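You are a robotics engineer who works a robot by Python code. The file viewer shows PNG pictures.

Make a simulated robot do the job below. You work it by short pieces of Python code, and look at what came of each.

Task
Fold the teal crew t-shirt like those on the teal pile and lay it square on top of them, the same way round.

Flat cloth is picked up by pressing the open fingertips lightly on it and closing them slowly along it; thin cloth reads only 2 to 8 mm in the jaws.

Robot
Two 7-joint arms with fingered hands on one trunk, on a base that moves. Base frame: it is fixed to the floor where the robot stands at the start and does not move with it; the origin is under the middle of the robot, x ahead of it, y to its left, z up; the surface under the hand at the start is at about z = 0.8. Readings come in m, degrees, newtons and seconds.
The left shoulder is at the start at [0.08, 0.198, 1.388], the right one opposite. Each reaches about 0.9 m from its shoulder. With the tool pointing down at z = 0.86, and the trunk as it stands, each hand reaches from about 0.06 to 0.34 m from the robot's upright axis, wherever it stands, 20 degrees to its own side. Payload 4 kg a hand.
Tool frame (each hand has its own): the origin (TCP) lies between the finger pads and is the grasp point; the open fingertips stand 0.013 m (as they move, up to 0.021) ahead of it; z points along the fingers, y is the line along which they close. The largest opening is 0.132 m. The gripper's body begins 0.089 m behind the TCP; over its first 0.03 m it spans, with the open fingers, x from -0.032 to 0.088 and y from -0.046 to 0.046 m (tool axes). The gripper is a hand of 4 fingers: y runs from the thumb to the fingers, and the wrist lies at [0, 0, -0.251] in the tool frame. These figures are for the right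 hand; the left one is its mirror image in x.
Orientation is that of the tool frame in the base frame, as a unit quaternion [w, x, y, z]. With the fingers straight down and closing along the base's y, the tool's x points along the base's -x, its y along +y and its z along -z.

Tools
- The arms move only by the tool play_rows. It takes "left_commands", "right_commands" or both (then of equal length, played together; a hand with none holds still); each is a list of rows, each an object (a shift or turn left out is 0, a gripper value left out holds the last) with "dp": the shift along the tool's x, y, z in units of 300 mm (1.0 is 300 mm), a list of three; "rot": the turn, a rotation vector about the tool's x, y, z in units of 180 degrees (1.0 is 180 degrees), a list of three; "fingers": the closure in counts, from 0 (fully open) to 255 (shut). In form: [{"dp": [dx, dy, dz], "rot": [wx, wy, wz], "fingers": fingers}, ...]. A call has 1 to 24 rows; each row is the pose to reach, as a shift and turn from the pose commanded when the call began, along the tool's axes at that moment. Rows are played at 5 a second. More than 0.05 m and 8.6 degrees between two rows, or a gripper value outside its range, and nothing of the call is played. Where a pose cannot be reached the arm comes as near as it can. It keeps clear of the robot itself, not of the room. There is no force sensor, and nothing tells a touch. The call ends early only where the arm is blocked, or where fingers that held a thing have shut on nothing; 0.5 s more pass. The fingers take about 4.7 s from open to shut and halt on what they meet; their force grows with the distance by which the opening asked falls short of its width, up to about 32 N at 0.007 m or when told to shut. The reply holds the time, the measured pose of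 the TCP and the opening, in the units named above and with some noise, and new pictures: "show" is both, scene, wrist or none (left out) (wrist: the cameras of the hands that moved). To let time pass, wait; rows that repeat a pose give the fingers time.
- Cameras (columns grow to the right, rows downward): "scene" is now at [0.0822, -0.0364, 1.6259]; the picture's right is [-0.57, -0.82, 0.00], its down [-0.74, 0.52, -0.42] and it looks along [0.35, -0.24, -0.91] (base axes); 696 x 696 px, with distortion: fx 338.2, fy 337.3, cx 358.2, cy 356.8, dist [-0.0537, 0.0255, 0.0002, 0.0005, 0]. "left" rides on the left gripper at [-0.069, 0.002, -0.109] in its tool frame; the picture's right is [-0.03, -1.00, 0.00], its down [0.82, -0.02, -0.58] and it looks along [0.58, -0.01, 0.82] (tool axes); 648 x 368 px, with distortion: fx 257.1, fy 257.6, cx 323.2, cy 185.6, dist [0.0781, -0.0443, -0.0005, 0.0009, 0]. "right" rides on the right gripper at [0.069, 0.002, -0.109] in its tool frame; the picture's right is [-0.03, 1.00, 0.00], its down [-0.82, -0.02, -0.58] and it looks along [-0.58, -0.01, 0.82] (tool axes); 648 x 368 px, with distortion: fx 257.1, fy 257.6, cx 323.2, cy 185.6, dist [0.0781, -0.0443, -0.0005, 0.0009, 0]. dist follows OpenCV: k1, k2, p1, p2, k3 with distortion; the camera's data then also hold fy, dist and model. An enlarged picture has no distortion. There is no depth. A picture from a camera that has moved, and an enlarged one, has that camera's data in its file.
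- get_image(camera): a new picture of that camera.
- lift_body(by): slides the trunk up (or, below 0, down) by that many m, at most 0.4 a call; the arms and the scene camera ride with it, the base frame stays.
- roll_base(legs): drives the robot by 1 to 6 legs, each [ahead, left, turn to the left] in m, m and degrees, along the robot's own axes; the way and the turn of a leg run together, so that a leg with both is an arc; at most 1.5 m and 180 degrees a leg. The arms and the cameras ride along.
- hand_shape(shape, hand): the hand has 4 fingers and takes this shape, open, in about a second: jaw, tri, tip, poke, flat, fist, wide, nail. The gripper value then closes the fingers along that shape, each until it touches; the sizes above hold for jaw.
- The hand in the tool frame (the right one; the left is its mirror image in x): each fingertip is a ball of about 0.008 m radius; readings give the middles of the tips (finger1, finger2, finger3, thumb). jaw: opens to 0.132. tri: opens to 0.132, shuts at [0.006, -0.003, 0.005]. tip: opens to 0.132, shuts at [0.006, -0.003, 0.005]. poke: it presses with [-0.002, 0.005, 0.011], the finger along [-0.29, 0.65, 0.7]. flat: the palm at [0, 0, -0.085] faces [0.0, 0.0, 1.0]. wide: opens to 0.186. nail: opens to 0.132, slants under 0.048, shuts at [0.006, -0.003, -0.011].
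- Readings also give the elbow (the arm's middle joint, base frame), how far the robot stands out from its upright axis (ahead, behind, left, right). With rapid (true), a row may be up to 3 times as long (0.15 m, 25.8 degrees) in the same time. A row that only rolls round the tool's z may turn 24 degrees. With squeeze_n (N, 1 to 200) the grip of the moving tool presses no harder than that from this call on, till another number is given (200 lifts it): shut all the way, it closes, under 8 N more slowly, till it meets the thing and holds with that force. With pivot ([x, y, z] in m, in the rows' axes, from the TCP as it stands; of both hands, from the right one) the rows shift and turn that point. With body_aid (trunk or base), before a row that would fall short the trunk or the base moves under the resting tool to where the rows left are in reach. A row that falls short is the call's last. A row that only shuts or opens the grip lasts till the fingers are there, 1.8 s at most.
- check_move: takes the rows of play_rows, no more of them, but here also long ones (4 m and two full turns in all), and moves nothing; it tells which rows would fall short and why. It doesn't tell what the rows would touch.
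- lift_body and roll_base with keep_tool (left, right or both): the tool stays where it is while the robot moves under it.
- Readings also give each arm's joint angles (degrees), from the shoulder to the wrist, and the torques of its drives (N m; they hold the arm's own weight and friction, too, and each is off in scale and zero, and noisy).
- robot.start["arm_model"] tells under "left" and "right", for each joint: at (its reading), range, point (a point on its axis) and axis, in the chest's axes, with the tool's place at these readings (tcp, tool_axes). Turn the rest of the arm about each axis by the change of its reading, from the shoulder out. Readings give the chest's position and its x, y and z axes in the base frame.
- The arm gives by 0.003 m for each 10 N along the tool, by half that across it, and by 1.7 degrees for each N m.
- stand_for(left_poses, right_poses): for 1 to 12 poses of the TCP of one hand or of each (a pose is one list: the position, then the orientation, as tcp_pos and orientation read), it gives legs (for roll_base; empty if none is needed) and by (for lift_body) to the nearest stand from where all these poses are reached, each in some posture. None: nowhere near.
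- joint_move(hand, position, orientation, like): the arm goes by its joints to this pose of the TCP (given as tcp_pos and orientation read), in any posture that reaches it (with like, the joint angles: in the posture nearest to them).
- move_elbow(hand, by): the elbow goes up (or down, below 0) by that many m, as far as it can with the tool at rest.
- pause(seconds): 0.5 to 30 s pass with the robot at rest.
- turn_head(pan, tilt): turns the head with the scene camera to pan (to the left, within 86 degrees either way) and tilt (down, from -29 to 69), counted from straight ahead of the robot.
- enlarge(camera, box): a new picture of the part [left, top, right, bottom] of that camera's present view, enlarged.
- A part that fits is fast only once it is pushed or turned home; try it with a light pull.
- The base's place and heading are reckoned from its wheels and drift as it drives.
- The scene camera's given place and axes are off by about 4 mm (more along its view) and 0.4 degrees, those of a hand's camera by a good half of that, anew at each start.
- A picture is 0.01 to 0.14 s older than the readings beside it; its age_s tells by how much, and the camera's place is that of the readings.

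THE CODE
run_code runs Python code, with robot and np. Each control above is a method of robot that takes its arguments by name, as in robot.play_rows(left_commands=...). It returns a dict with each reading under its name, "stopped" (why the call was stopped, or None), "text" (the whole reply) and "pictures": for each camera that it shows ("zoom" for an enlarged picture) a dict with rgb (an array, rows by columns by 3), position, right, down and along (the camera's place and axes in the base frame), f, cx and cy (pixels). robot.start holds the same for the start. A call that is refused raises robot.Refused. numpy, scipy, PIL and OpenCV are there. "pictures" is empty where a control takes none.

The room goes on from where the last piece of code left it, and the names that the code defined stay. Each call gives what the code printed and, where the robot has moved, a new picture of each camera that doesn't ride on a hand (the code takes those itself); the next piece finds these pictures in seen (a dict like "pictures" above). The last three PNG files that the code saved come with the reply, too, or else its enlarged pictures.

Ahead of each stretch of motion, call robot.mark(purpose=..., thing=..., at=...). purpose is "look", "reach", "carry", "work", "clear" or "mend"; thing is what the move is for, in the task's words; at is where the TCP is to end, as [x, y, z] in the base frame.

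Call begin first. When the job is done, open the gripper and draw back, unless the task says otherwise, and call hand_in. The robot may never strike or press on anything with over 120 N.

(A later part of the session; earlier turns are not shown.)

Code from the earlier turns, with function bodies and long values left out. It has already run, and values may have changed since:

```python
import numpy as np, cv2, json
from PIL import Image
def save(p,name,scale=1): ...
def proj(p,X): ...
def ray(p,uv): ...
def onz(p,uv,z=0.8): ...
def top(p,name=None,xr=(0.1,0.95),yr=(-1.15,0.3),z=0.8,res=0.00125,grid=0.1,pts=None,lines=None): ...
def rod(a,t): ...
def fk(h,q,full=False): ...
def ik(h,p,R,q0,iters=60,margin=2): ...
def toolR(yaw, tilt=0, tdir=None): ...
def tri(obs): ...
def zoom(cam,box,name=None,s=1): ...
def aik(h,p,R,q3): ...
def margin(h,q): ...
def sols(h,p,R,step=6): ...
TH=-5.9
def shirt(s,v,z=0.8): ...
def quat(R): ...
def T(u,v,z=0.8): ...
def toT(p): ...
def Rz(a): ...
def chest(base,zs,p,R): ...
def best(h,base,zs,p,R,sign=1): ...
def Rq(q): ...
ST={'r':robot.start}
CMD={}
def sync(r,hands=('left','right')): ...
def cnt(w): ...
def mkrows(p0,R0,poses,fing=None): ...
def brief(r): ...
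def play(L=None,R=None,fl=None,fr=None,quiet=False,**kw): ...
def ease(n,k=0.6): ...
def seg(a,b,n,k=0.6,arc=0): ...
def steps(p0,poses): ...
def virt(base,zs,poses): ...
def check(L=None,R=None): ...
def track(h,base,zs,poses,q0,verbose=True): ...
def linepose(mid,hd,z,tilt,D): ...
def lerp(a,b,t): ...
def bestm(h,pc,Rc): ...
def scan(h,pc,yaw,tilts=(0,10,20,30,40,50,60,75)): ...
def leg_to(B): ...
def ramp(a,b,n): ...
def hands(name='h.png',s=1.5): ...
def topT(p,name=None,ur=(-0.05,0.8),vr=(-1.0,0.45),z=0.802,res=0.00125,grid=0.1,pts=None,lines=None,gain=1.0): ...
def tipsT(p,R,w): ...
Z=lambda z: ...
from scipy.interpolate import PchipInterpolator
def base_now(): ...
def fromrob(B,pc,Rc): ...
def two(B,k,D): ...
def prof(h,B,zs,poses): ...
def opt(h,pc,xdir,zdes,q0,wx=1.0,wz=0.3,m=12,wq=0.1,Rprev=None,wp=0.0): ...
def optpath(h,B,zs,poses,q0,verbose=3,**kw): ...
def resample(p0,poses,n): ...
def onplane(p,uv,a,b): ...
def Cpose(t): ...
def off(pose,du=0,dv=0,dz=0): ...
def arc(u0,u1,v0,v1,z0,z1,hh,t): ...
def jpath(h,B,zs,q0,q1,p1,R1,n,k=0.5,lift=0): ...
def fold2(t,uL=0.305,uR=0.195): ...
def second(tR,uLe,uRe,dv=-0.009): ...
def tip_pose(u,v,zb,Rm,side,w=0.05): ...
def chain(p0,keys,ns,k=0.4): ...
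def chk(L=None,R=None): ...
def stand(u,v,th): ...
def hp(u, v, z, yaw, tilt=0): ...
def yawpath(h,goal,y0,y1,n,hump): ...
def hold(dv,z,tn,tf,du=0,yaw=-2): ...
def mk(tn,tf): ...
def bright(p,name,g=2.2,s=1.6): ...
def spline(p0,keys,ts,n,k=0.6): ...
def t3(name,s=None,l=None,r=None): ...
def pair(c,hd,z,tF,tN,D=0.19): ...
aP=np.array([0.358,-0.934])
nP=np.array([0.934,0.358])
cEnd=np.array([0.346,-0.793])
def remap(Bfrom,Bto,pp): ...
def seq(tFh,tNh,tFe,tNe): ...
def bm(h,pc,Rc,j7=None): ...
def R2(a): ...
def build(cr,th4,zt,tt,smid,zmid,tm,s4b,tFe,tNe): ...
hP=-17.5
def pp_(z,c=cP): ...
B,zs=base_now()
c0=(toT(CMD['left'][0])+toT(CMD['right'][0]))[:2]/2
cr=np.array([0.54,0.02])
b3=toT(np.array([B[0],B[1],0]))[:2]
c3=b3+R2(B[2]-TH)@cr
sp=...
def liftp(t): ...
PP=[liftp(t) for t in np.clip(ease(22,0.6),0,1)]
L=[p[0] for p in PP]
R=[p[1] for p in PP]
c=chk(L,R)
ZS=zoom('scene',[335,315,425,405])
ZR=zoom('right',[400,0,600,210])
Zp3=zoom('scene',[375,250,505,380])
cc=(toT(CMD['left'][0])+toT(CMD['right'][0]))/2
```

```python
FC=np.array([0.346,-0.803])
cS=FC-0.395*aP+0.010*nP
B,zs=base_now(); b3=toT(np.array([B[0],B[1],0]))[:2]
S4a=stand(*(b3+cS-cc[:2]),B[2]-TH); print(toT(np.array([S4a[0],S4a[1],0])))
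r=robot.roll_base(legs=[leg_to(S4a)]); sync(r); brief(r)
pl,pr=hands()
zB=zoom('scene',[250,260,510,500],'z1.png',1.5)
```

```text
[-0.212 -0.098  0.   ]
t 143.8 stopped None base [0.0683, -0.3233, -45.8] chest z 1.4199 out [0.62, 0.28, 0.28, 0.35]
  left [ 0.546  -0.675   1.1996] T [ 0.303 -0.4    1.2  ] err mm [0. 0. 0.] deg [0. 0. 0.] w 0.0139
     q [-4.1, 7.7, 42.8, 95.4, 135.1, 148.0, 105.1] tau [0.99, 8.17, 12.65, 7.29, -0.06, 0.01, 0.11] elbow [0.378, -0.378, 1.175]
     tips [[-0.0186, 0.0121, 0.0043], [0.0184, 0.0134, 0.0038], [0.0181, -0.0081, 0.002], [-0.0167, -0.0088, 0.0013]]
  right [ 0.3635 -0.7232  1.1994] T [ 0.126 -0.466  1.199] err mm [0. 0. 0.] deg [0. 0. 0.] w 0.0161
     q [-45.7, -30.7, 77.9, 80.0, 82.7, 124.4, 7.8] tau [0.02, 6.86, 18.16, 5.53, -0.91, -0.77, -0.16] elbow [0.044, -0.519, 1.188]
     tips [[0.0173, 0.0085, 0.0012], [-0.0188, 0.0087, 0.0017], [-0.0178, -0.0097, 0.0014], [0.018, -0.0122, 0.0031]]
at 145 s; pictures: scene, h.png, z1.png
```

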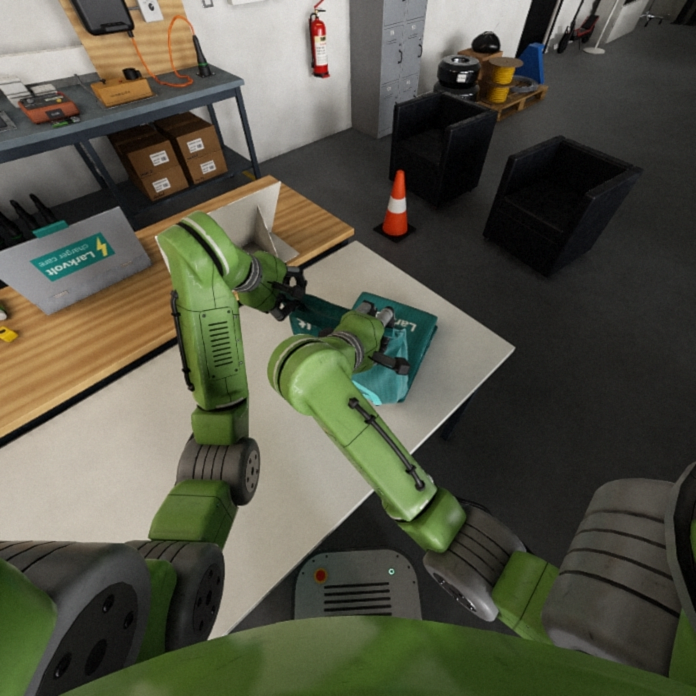

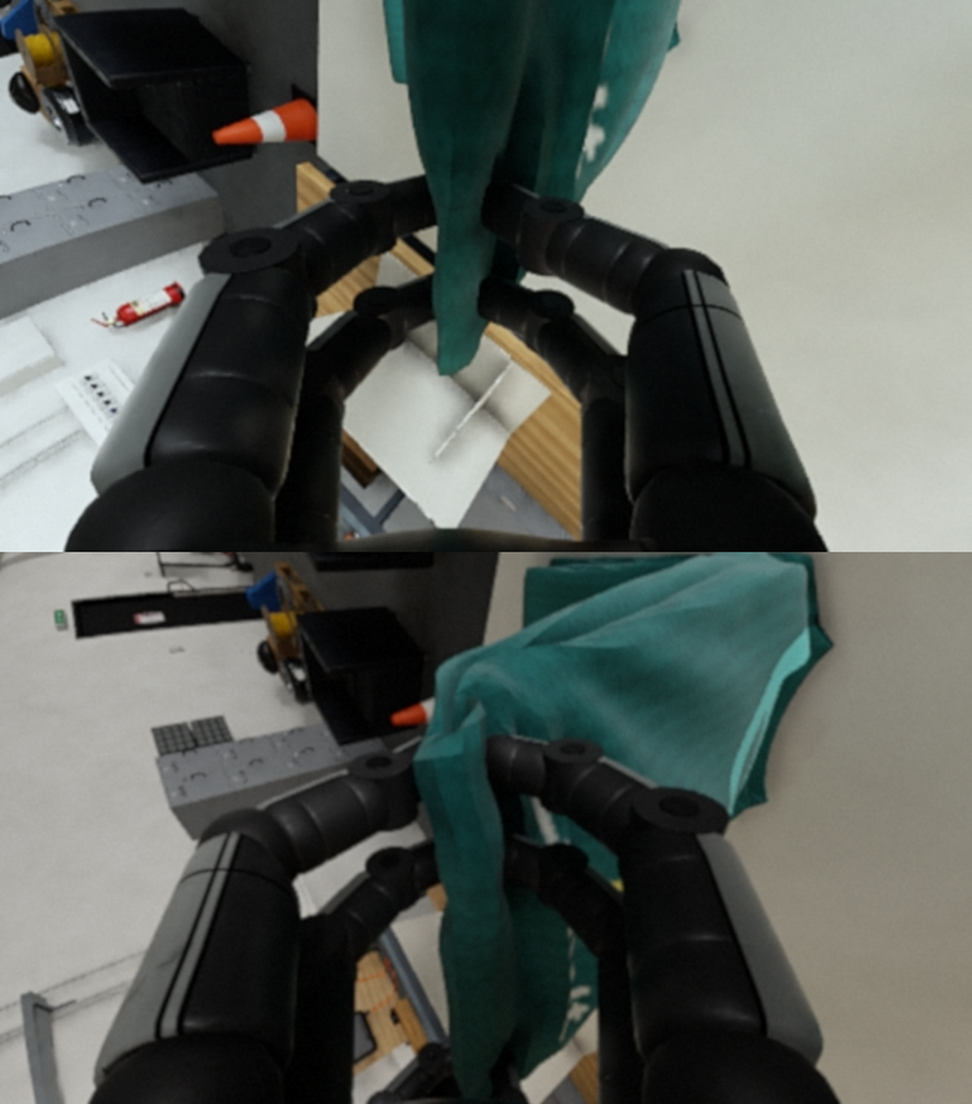

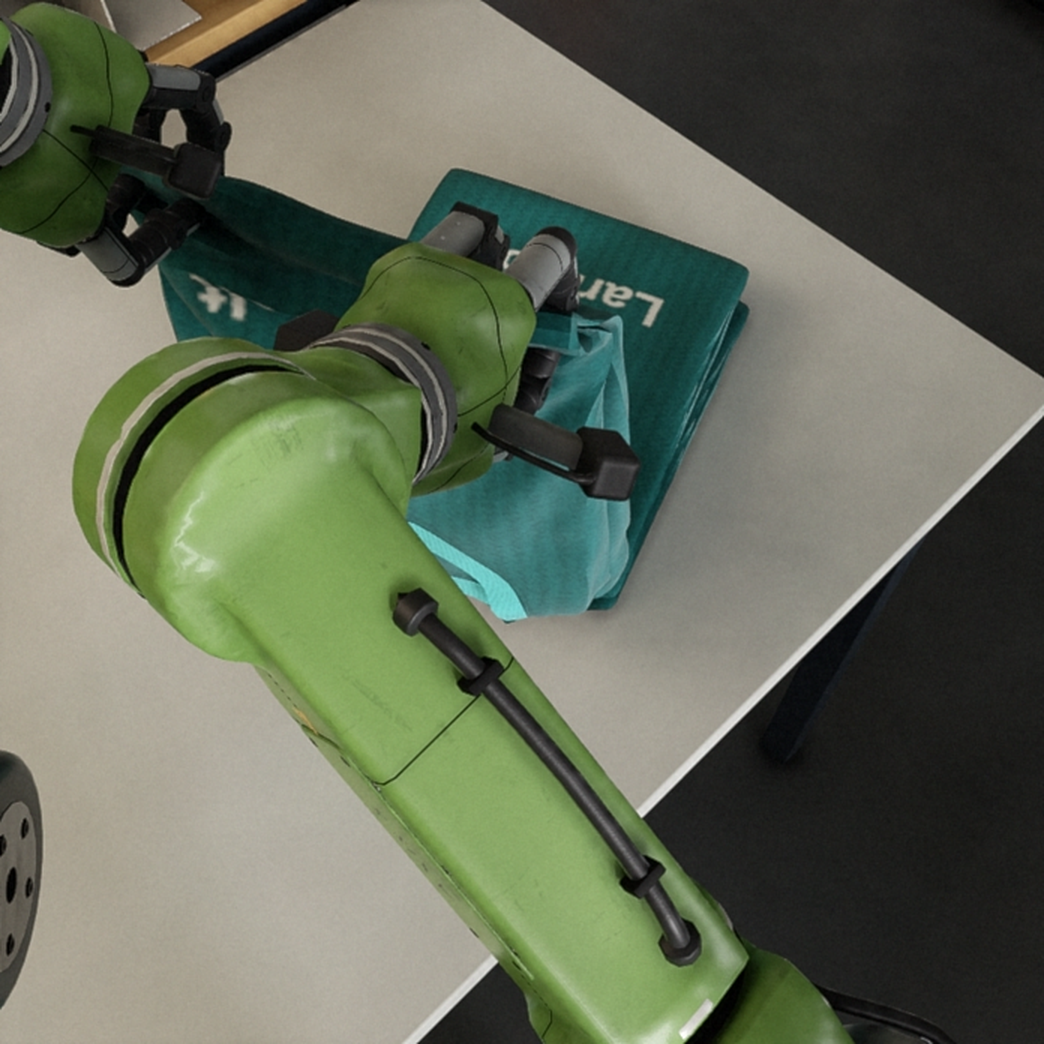

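```python
import inspect
print(CMD)
print(FC,aP,nP,cS)
p=robot.get_image(camera='scene')
print(p['text'][:1500])
```

```text
{'left': (array([ 0.546 , -0.675 ,  1.1996]), array([[ 0.9652,  0.2151,  0.1486],
       [ 0.2614, -0.7919, -0.5518],
       [-0.0011,  0.5715, -0.8206]])), 'right': (array([ 0.3635, -0.7232,  1.1994]), array([[-0.9659, -0.1488,  0.2119],
       [-0.2589,  0.5519, -0.7927],
       [ 0.001 , -0.8205, -0.5716]]))}
[ 0.346 -0.803] [ 0.358 -0.934] [0.934 0.358] [ 0.2139 -0.4305]
taken
at 146 s; pictures: none, as the robot has not moved
```

```python
ps=robot.get_image(camera='scene')['pictures']['scene']
Image.fromarray(np.array(ps['rgb']).astype(np.uint8)).resize((1044,1044),Image.LANCZOS).save('s.png')
pl,pr=hands('h.png')
def sp(s,z,tF,tN,dn=0.0,hd=21,D=0.19): return pair(FC-s*aP+dn*nP,hd,z,tF,tN,D)
keys=[sp(0.385,1.17,-34,-51,0.009),sp(0.33,1.135,-31,-45,0.006),sp(0.20,1.03,-23,-25,0.002)]
L=spline(CMD['left'],[k[0] for k in keys],[0.18,0.42,1.0],18)
R=spline(CMD['right'],[k[1] for k in keys],[0.18,0.42,1.0],18)
print(chk(L,R))
for a,b in zip(L,R):
    c=(toT(a[0])+toT(b[0]))/2
    print(round(float(-(c[:2]-FC)@aP),3),round(float((c[:2]-FC)@nP),3),round(float(a[0][2]),3))
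```

```text
every row is in reach
0.392 0.01 1.195
0.391 0.01 1.189
0.389 0.01 1.181
0.386 0.009 1.172
0.38 0.009 1.163
0.365 0.008 1.154
0.346 0.007 1.145
0.328 0.006 1.134
0.312 0.005 1.122
0.296 0.005 1.11
0.28 0.004 1.098
0.264 0.003 1.086
0.25 0.003 1.074
0.237 0.003 1.063
0.225 0.002 1.052
0.214 0.002 1.043
0.206 0.002 1.036
0.2 0.002 1.03
at 146 s; pictures: scene, s.png, h.png
```

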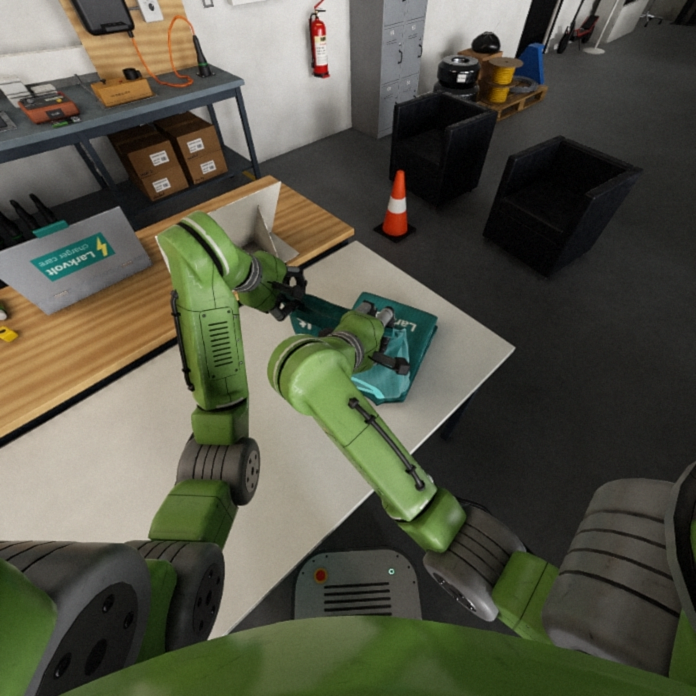

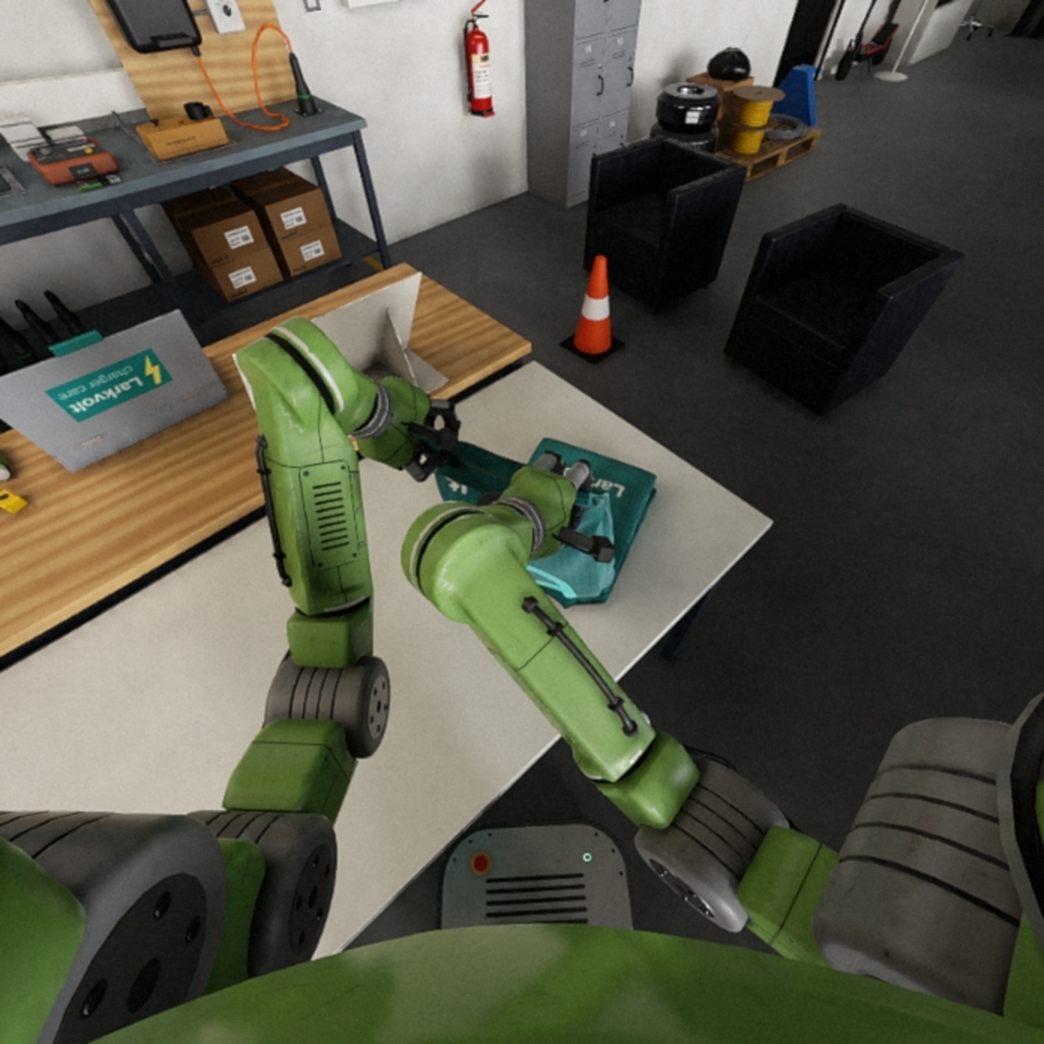

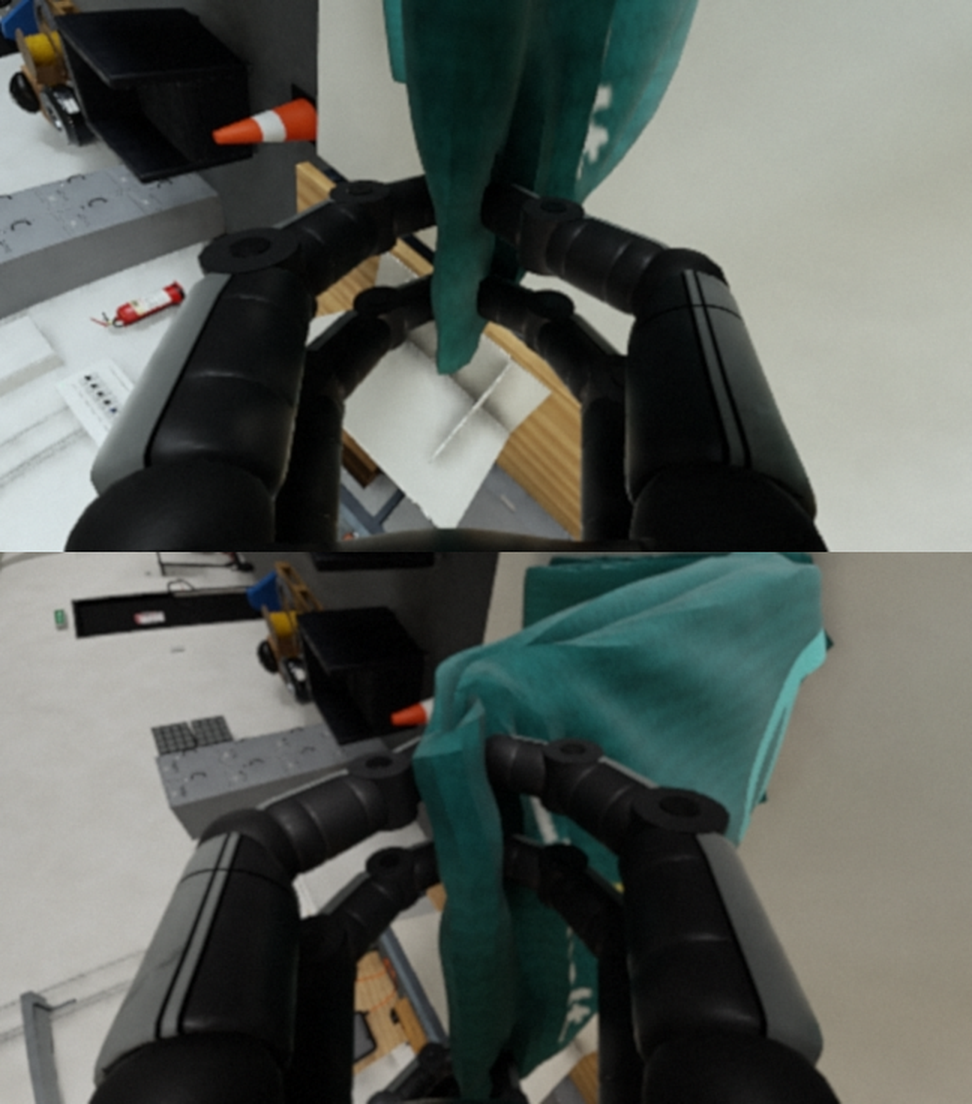

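```python
z1=zoom('scene',[330,320,440,430],'z1.png')
z2=zoom('right',[430,0,600,200],'z2.png')
print(z1['rgb'].shape,z2['rgb'].shape)
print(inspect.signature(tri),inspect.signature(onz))
```

```text
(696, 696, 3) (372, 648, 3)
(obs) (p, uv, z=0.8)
at 146 s; pictures: z1.png, z2.png
```

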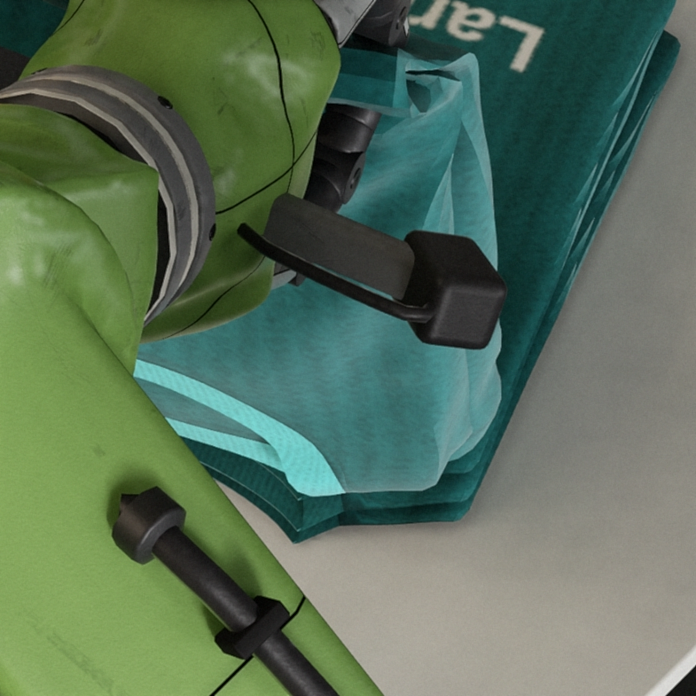

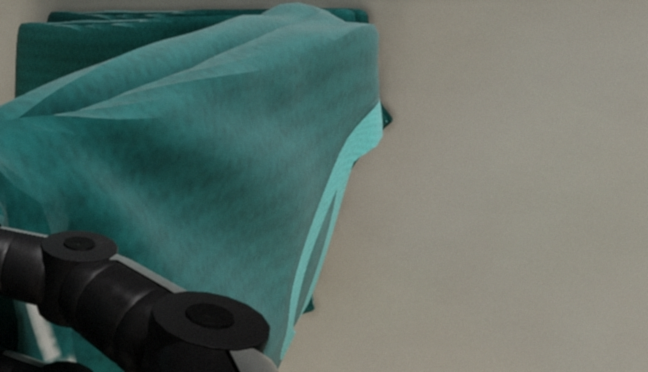

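```python
def sn(P):
    q=toT(P); return np.array([-(q[:2]-FC)@aP,(q[:2]-FC)@nP,q[2]]).round(4)
for a,b in [((343,492),(380,100)),((303,495),(380,143)),((433,490),(376,26))]:
    o=tri([(z1,a),(z2,b)]); print(o)
    P=o[0] if isinstance(o,tuple) else o
    print(sn(P))
```

```text
(array([ 0.3509, -0.7456,  0.9201]), [0.0012, 0.0012])
[ 0.3748 -0.1025  0.9201]
(array([ 0.3642, -0.7322,  0.9234]), [0.002, 0.002])
[ 0.3843 -0.0862  0.9234]
(array([ 0.321 , -0.7629,  0.935 ]), [0.0013, 0.0013])
[ 0.3658 -0.1359  0.935 ]
at 146 s; pictures: none, as the robot has not moved
```

```python
keys=[sp(0.385,1.152,-34,-51,0.012),sp(0.342,1.12,-31,-45,0.011),sp(0.20,1.02,-22,-22,0.006)]
L=spline(CMD['left'],[k[0] for k in keys],[0.24,0.46,1.0],18)
R=spline(CMD['right'],[k[1] for k in keys],[0.24,0.46,1.0],18)
c=chk(L,R); print(c)
if c.startswith('every'):
    robot.mark(purpose='carry',thing='teal crew t-shirt onto the teal pile',at=[float(x) for x in R[-1][0]])
    r=play(L,R)
    pl,pr=hands('h.png')
    z1=zoom('scene',[280,260,460,440],'z1.png')
```

```text
every row is in reach
t 150.6 stopped None base [0.0683, -0.3231, -45.8] chest z 1.42 out [0.8, 0.28, 0.28, 0.28]
  left [ 0.5931 -0.8592  1.021 ] T [ 0.369 -0.578  1.021] err mm [0.3 2.1 1. ] deg [-0.1 -0.   0. ] w 0.0139
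     q [-14.2, 53.9, 0.7, 42.6, 159.0, 90.3, 138.1] tau [0.9, 14.48, 14.84, 9.91, -0.03, -0.09, 0.11] elbow [0.412, -0.498, 1.253]
     tips [[-0.0186, 0.0121, 0.0043], [0.0181, 0.0121, 0.0029], [0.0175, -0.008, 0.0018], [-0.0167, -0.0088, 0.0013]]
  right [ 0.4098 -0.9095  1.0207] T [ 0.192 -0.647  1.021] err mm [0.5 1.3 0.7] deg [-0.2 -0.  -0.1] w 0.016
     q [-9.4, 10.9, 48.6, 47.4, 131.7, 108.2, 2.0] tau [1.26, 14.23, 19.95, 5.93, -0.44, -0.34, -0.08] elbow [0.139, -0.634, 1.201]
     tips [[0.0179, 0.0082, 0.0017], [-0.0183, 0.0102, 0.0029], [-0.0178, -0.0097, 0.0014], [0.018, -0.0122, 0.0031]]
at 151 s; pictures: scene, h.png, z1.png
```

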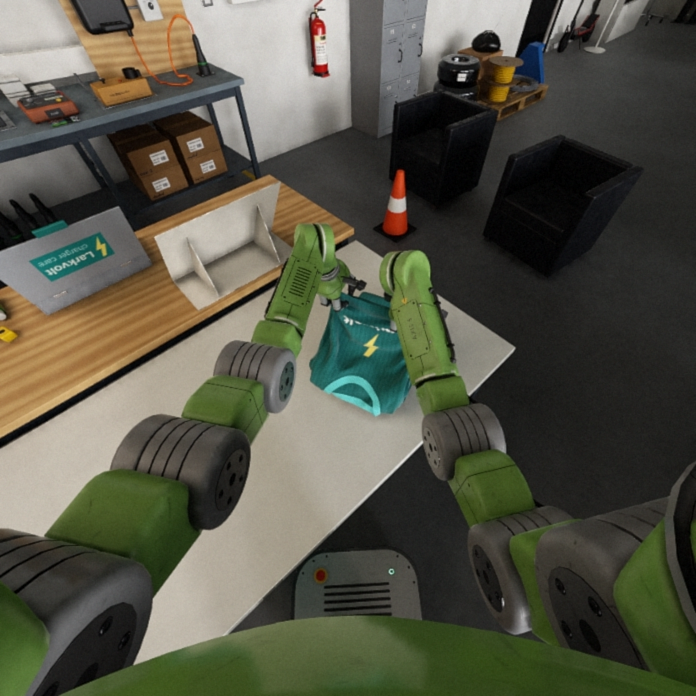

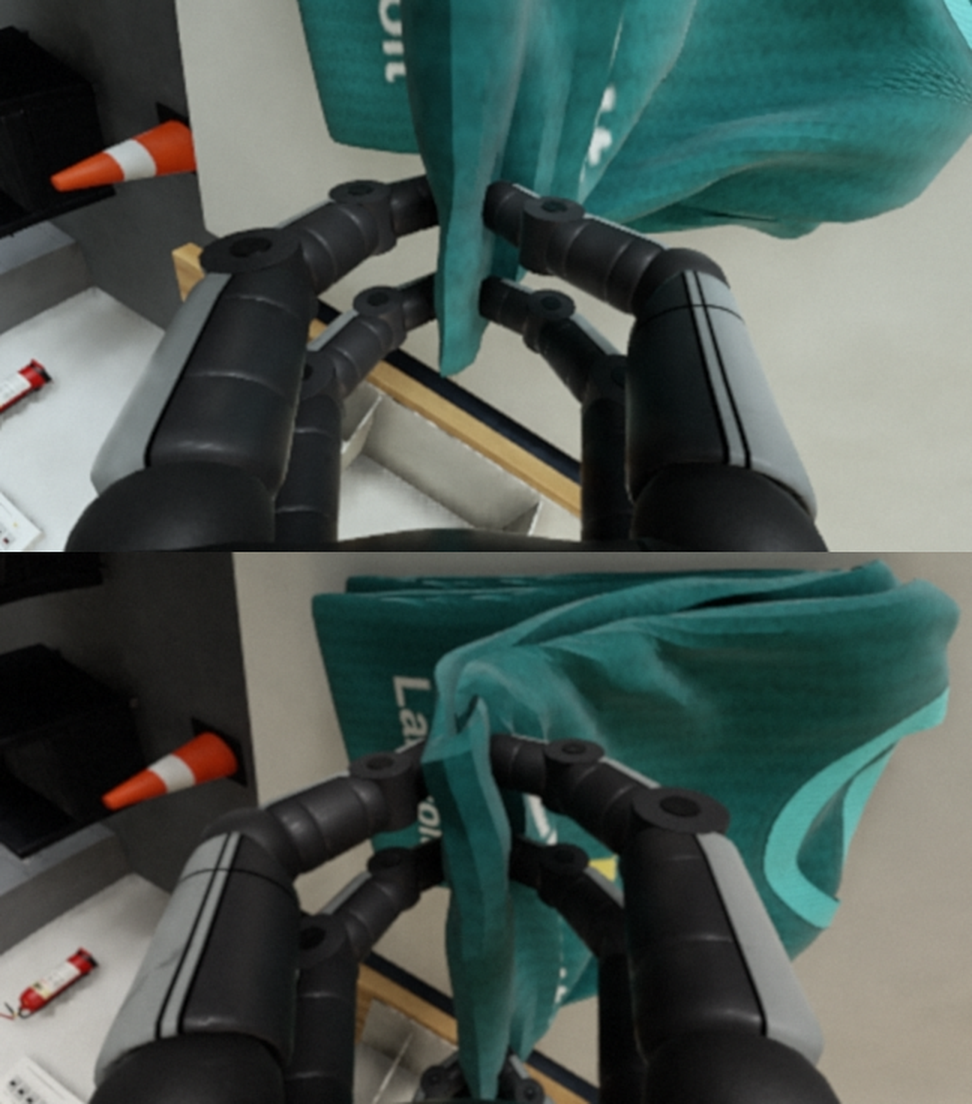

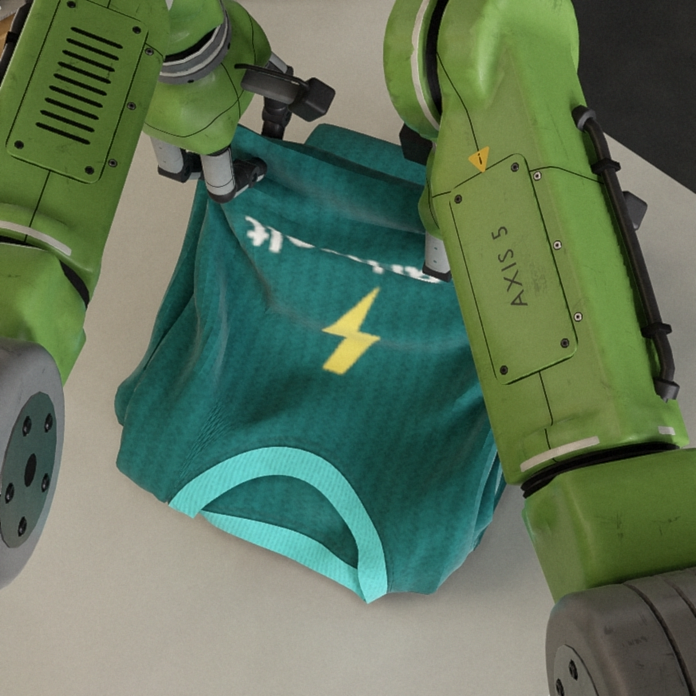

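```python
PO=[(0.476,-0.756),(0.225,-0.853),(0.107,-0.562),(0.148,-0.498),(0.284,-0.444),(0.361,-0.46),(0.476,-0.756)]
topT(z1,'t1.png',ur=(0.0,0.55),vr=(-0.92,-0.32),z=0.87,res=0.0007,grid=0.05,lines=[PO],gain=1.3)
# right hand full picture coordinates from h.png (scale 1.5, offset 368)
def hr(x,y): return (x/1.5,y/1.5-368)
def hl(x,y): return (x/1.5,y/1.5)
for a,b in [((388,594),hr(948,688)),((369,603),hr(940,728)),((433,594),hr(958,612)),((168,503),hr(828,928)),((192,517),hr(838,903))]:
    o=tri([(z1,a),(pr,b)]); print(sn(o[0]),o[1])
for a,b in [((116,412),hl(800,238)),((117,465),hl(905,210))]:
    o=tri([(z1,a),(pl,b)]); print(sn(o[0]),o[1])
for q in PO: print(sn(T(*q,0.855)))
```

```text
[ 0.3826 -0.0963  0.8441] [0.0031, 0.0031]
[ 0.3911 -0.0807  0.8399] [0.0091, 0.0091]
[ 0.3707 -0.1284  0.8468] [0.0006, 0.0006]
[0.3917 0.0705 0.8544] [0.0007, 0.0007]
[0.3913 0.0515 0.8482] [0.0007, 0.0007]
[0.3413 0.1454 0.8554] [0.0022, 0.0022]
[0.3802 0.121  0.8532] [0.0014, 0.0014]
[-0.0026  0.1382  0.855 ]
[-0.0034 -0.1309  0.855 ]
[ 0.3107 -0.1369  0.855 ]
[ 0.3558 -0.0757  0.855 ]
[0.3575 0.0706 0.855 ]
[0.315  0.1368 0.855 ]
[-0.0026  0.1382  0.855 ]
at 151 s; pictures: t1.png
```

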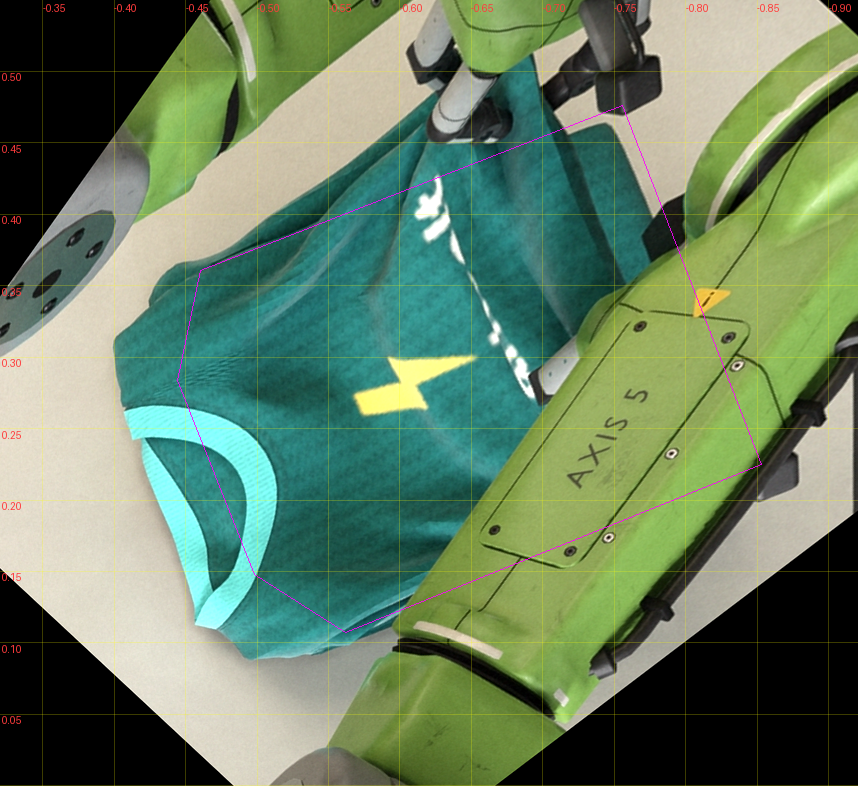

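```python
B5=stand(-0.15,-0.52,-30)
leg=leg_to(B5); print(leg)
robot.mark(purpose='carry',thing='teal crew t-shirt onto the teal pile',at=[float(x) for x in CMD['right'][0]])
r=robot.roll_base(legs=[leg],keep_tool='both')
print(r['text'][:400]); ST['r']=r; brief(r); sync(r)
pl,pr=hands('h.png')
```

```text
[0.2895474507188522, -0.3123889156185927, 9.899999999999999]
clock: 160.4
left_tcp_pos: [0.5964, -0.8479, 1.0211]
left_orientation: [0.19, 0.972, 0.136, 0.027]
left_gripper_width: 0.0139
left_shape: jaw
left_fingertips: [[-0.0186, 0.0121, 0.0043], [0.0181, 0.0121, 0.0029], [0.0175, -0.008, 0.0018], [-0.0167, -0.0088, 0.0013]]
left_joint angles: [12.7, -11.4, 31.5, 104.6, 143.4, 141.1, 82.1]
left_joint torques: [0.61, 5.84, 11.06, 8.12, 0.24, 0.08, 0.12]
lef
t 160.4 stopped None base [0.0862, -0.7446, -35.7] chest z 1.4206 out [0.52, 0.28, 0.33, 0.34]
  left [ 0.5964 -0.8479  1.0211] T [ 0.371 -0.566  1.021] err mm [ 3.6 13.4  1.1] deg [-0.1 -0.1  0.8] w 0.0139
     q [12.7, -11.4, 31.5, 104.6, 143.4, 141.1, 82.1] tau [0.61, 5.84, 11.06, 8.12, 0.24, 0.08, 0.12] elbow [0.318, -0.653, 1.111]
     tips [[-0.0186, 0.0121, 0.0043], [0.0181, 0.0121, 0.0029], [0.0175, -0.008, 0.0018], [-0.0167, -0.0088, 0.0013]]
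  right [ 0.414  -0.9003  1.0214] T [ 0.195 -0.637  1.021] err mm [ 4.7 10.5  1.4] deg [-0.5  0.   0.3] w 0.016
     q [-57.7, -23.2, 70.5, 63.6, 97.2, 146.1, 29.3] tau [1.17, 8.76, 17.78, 5.39, -0.26, -0.34, -0.14] elbow [0.111, -0.921, 1.179]
     tips [[0.0179, 0.0082, 0.0017], [-0.0183, 0.0102, 0.0029], [-0.0178, -0.0097, 0.0014], [0.018, -0.0122, 0.0031]]
at 160 s; pictures: scene, h.png
```

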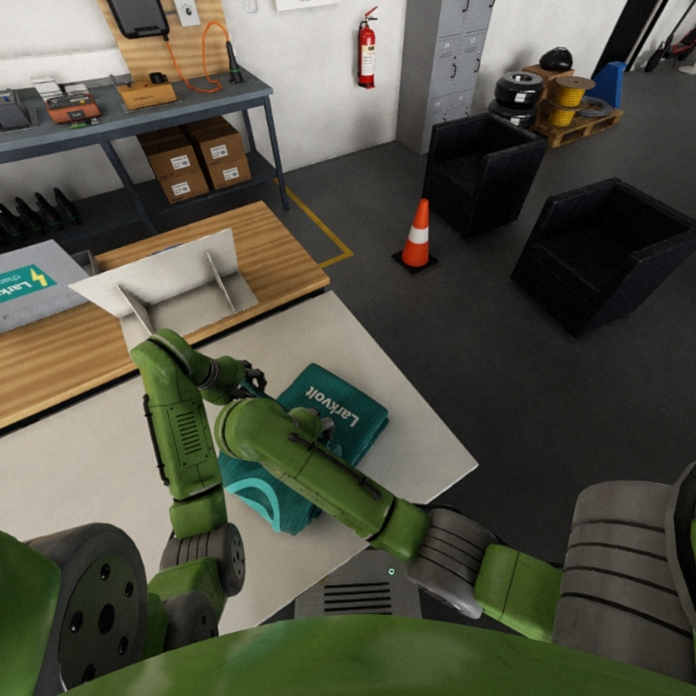

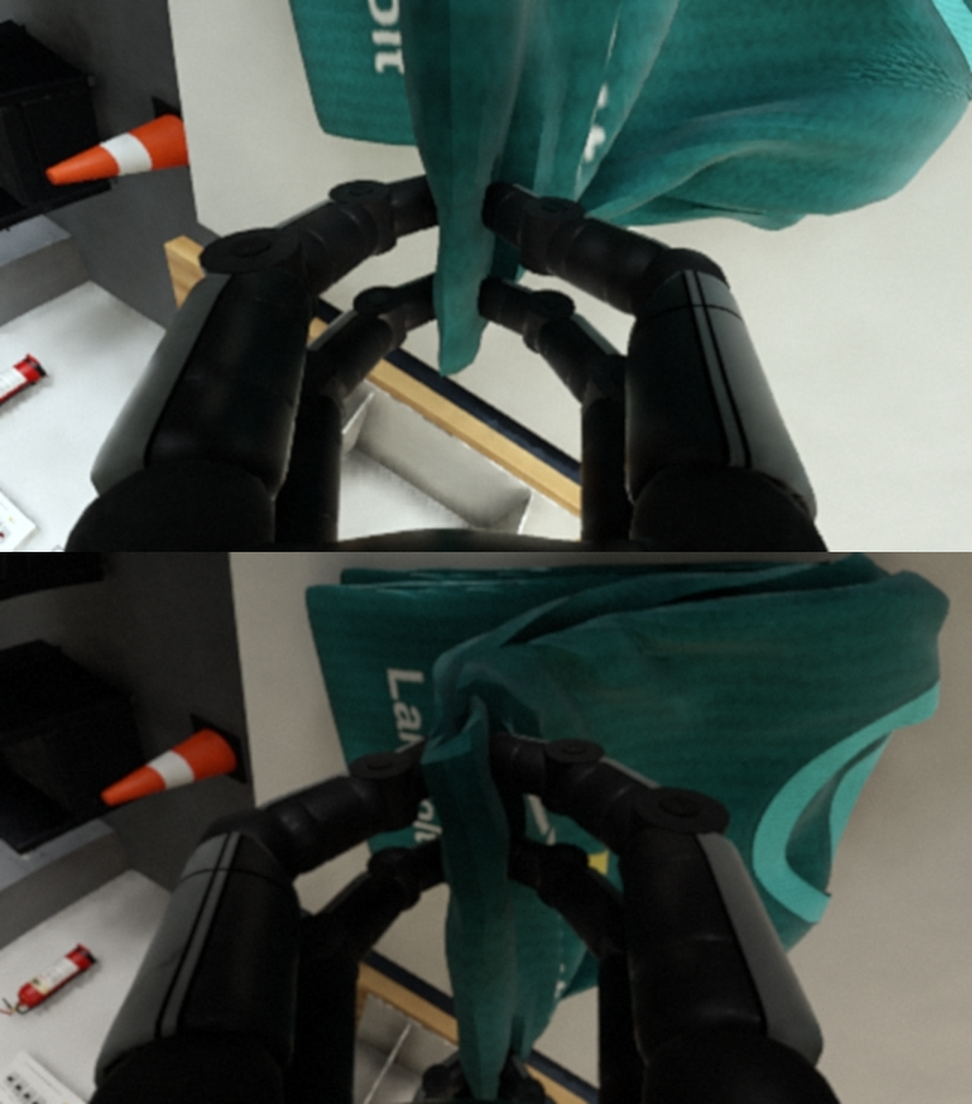

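```python
z1=zoom('scene',[270,340,410,480],'z1.png')
z2=zoom('left',[170,0,330,130],'z2.png')
z3=zoom('right',[180,0,340,130],'z3.png')
```

```text
at 164 s; pictures: z1.png, z2.png, z3.png
```

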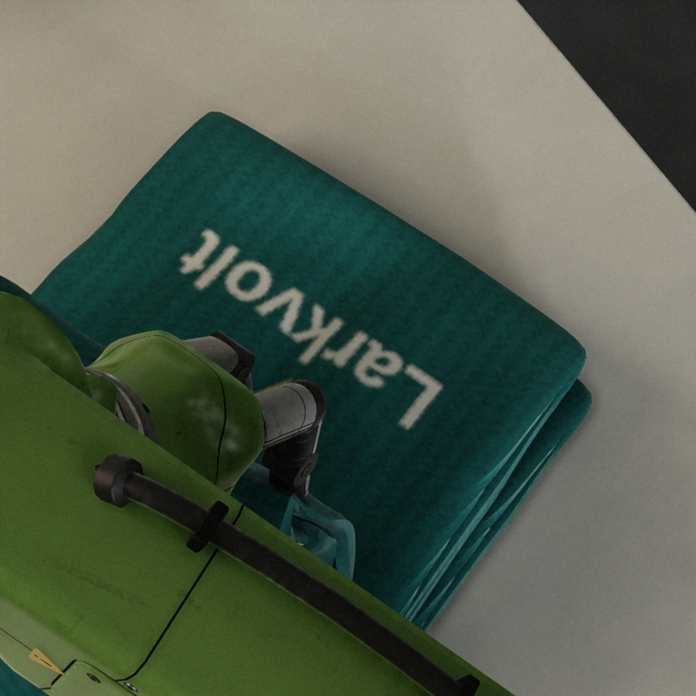

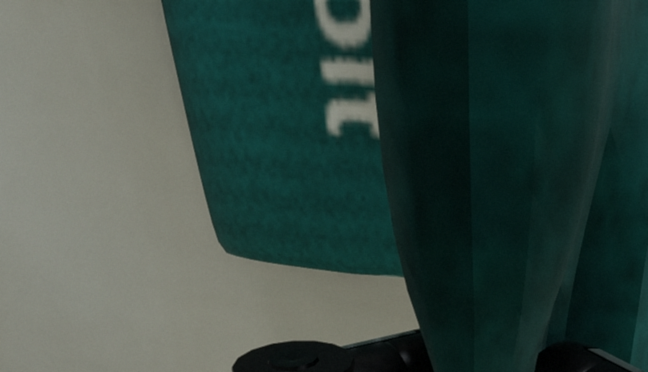

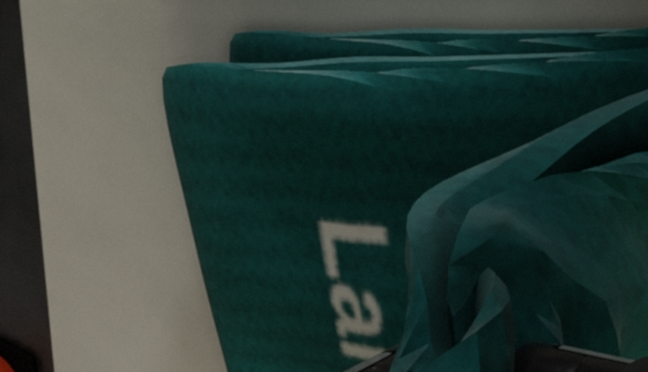

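```python
for nm,obs in [('far corner',[(z1,(213,110)),(z2,(222,251))]),('near corner',[(z1,(588,353)),(z3,(163,67))]),('L bottom',[(z1,(443,385)),(z3,(318,221))]),('L top',[(z1,(409,429)),(z3,(387,226))]),('t',[(z1,(207,229)),(z2,(328,137))])]:
    o=tri(obs); print(nm,sn(o[0]),o[1],'| on .85:',[sn(np.ravel(onz(p,uv,0.85))) for p,uv in obs])
for nm,p,uv in [('fold edge L',z2,(162,0)),('fold edge R',z3,(228,370)),('fold edge scene',z1,(400,217)),('far side L',z2,(400,276)),('near side R',z3,(600,58))]:
    print(nm,sn(np.ravel(onz(p,uv,0.85))))
print('hands',sn(CMD['left'][0]),sn(CMD['right'][0]))
# crease ends: points in the tool's y=0 plane
```

```text
far corner [0.0012 0.1373 0.8595] [0.0007, 0.0007] | on .85: [array([-0.0033,  0.1431,  0.85  ]), array([-0.0072,  0.1402,  0.85  ])]
near corner [ 0.0006 -0.1278  0.8594] [0.0017, 0.0017] | on .85: [array([-0.0042, -0.1242,  0.85  ]), array([-0.0075, -0.1287,  0.85  ])]
L bottom [ 0.0617 -0.0769  0.8606] [0.0016, 0.0016] | on .85: [array([ 0.0576, -0.0724,  0.85  ]), array([ 0.0543, -0.0757,  0.85  ])]
L top [ 0.0914 -0.0769  0.8585] [0.0016, 0.0016] | on .85: [array([ 0.0884, -0.0729,  0.85  ]), array([ 0.0865, -0.0762,  0.85  ])]
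t [0.0648 0.0866 0.8622] [0.0001, 0.0001] | on .85: [array([0.0604, 0.0922, 0.85  ]), array([0.0559, 0.0889, 0.85  ])]
fold edge L [-0.0124  0.0484  0.85  ]
fold edge R [-0.0122 -0.0014  0.85  ]
fold edge scene [-0.0112  0.009   0.85  ]
far side L [0.0838 0.1376 0.85  ]
near side R [ 0.1702 -0.1328  0.85  ]
hands [0.2121 0.108  1.0211] [ 0.2089 -0.0818  1.0214]
at 164 s; pictures: none, as the robot has not moved
```

```python
FC0=FC.copy()
FC=FC0+0.008*aP+0.004*nP   # outermost fold edge centre in the present reckoning
print(FC,'hands',sn(CMD['left'][0]),sn(CMD['right'][0]))
for tF,tN in [(-8,-3),(0,5),(8,12),(15,20),(25,30),(35,40)]:
    keys=[sp(0.12,0.945,(-22+tF)/2,(-22+tN)/2,0.005),sp(0.04,0.892,tF,tN,0.0)]
    L=spline(CMD['left'],[k[0] for k in keys],[0.5,1.0],14)
    R=spline(CMD['right'],[k[1] for k in keys],[0.5,1.0],14)
    ke=sp(-0.01,0.90,tF,tN)
    print(tF,tN,chk(L+[ke[0]],R+[ke[1]])[:600]); print()
```

```text
[ 0.3526 -0.809 ] hands [0.2201 0.104  1.0211] [ 0.2169 -0.0858  1.0214]
-8 -3 every row is in reach

0 5 every row is in reach

8 12 left hand would fall short: row 15 (row 15: the arm is stretched; short by 0.034 m and 0.0 degrees; the last pose is in reach with the trunk moved by -0.25 m; with body_aid the robot looks for a place from which the rows are in reach)

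15 20 left hand would fall short: row 13, 14, 15 (row 13: the arm is stretched; short by 0.003 m and 1.0 degrees; the last pose is in reach with the trunk moved by -0.2 m; with body_aid the robot looks for a place from which the rows are in reach)

25 30 left hand would fall short: row 12, 13, 14, 15 (row 12: the arm is stretched; short by 0.013 m and 3.0 degrees; no clear posture reaches the last pose from here; it does with the base 0.212 m ahead and -0.212 to the left; with body_aid the robot looks for a place from which the rows are in reach)

35 40 left hand would fall short: row 10, 11, 12, 13, 14, 15 (row 10: the arm is stretched; short by 0.003 m and 1.0 degrees; no clear posture reaches the last pose from here; it does with the base 0.212 m ahead and -0.212 to the left; with body_aid the robot looks for a place from which the rows are in reach) | right hand would fall short: row 15 (row 15: joint 5 at its end (1 is at the shoulder); short by 0.018 m and 0.0 degrees; the last pose is in reach with the trunk moved by -0.15 m; with body_aid the robot looks for a place from which the rows are in reach)
at 164 s; pictures: scene
```

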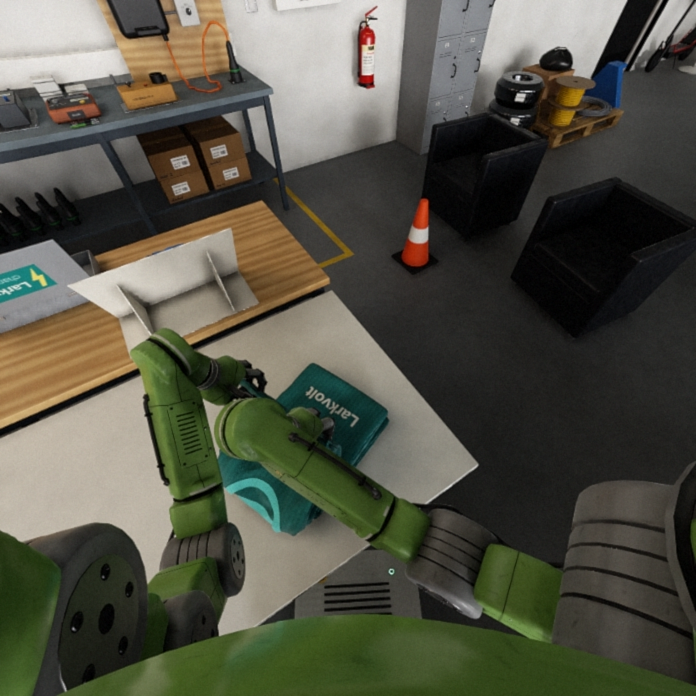

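```python
keys=[sp(0.125,0.95,-11,-9,0.007),sp(0.05,0.897,1,6,0.002)]
L=spline(CMD['left'],[k[0] for k in keys],[0.52,1.0],15)
R=spline(CMD['right'],[k[1] for k in keys],[0.52,1.0],15)
c=chk(L,R); print(c)
if c.startswith('every'):
    robot.mark(purpose='carry',thing='teal crew t-shirt onto the teal pile',at=[float(x) for x in R[-1][0]])
    r=play(L,R)
    pl,pr=hands('h.png')
    z1=zoom('scene',[195,335,415,555],'z1.png')
```

```text
every row is in reach
t 167.2 stopped None base [0.0862, -0.7445, -35.7] chest z 1.4206 out [0.66, 0.28, 0.28, 0.28]
  left [ 0.6333 -1.0152  0.8969] T [ 0.425 -0.729  0.897] err mm [-0.5 -1.3 -0.1] deg [-0.2 -0.  -0. ] w 0.0135
     q [-11.1, 33.5, 5.9, 52.8, 142.2, 113.5, 114.1] tau [1.09, 11.52, 13.28, 8.9, -0.14, 0.15, 0.08] elbow [0.421, -0.795, 1.174]
     tips [[-0.0177, 0.0115, 0.0026], [0.0181, 0.0121, 0.0029], [0.0183, -0.0081, 0.0033], [-0.0184, -0.0095, 0.003]]
  right [ 0.4505 -1.0642  0.8974] T [ 0.248 -0.796  0.897] err mm [ 0.1 -0.8  0.4] deg [ 0.  -0.2 -0. ] w 0.016
     q [-17.4, -1.9, 43.3, 55.0, 142.4, 123.3, 14.8] tau [0.85, 10.84, 16.99, 5.79, -0.02, -0.09, -0.08] elbow [0.161, -0.993, 1.151]
     tips [[0.0178, 0.0086, 0.0012], [-0.0183, 0.0102, 0.0029], [-0.0174, -0.009, 0.0026], [0.0188, -0.0116, 0.002]]
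at 168 s; pictures: scene, h.png, z1.png
```

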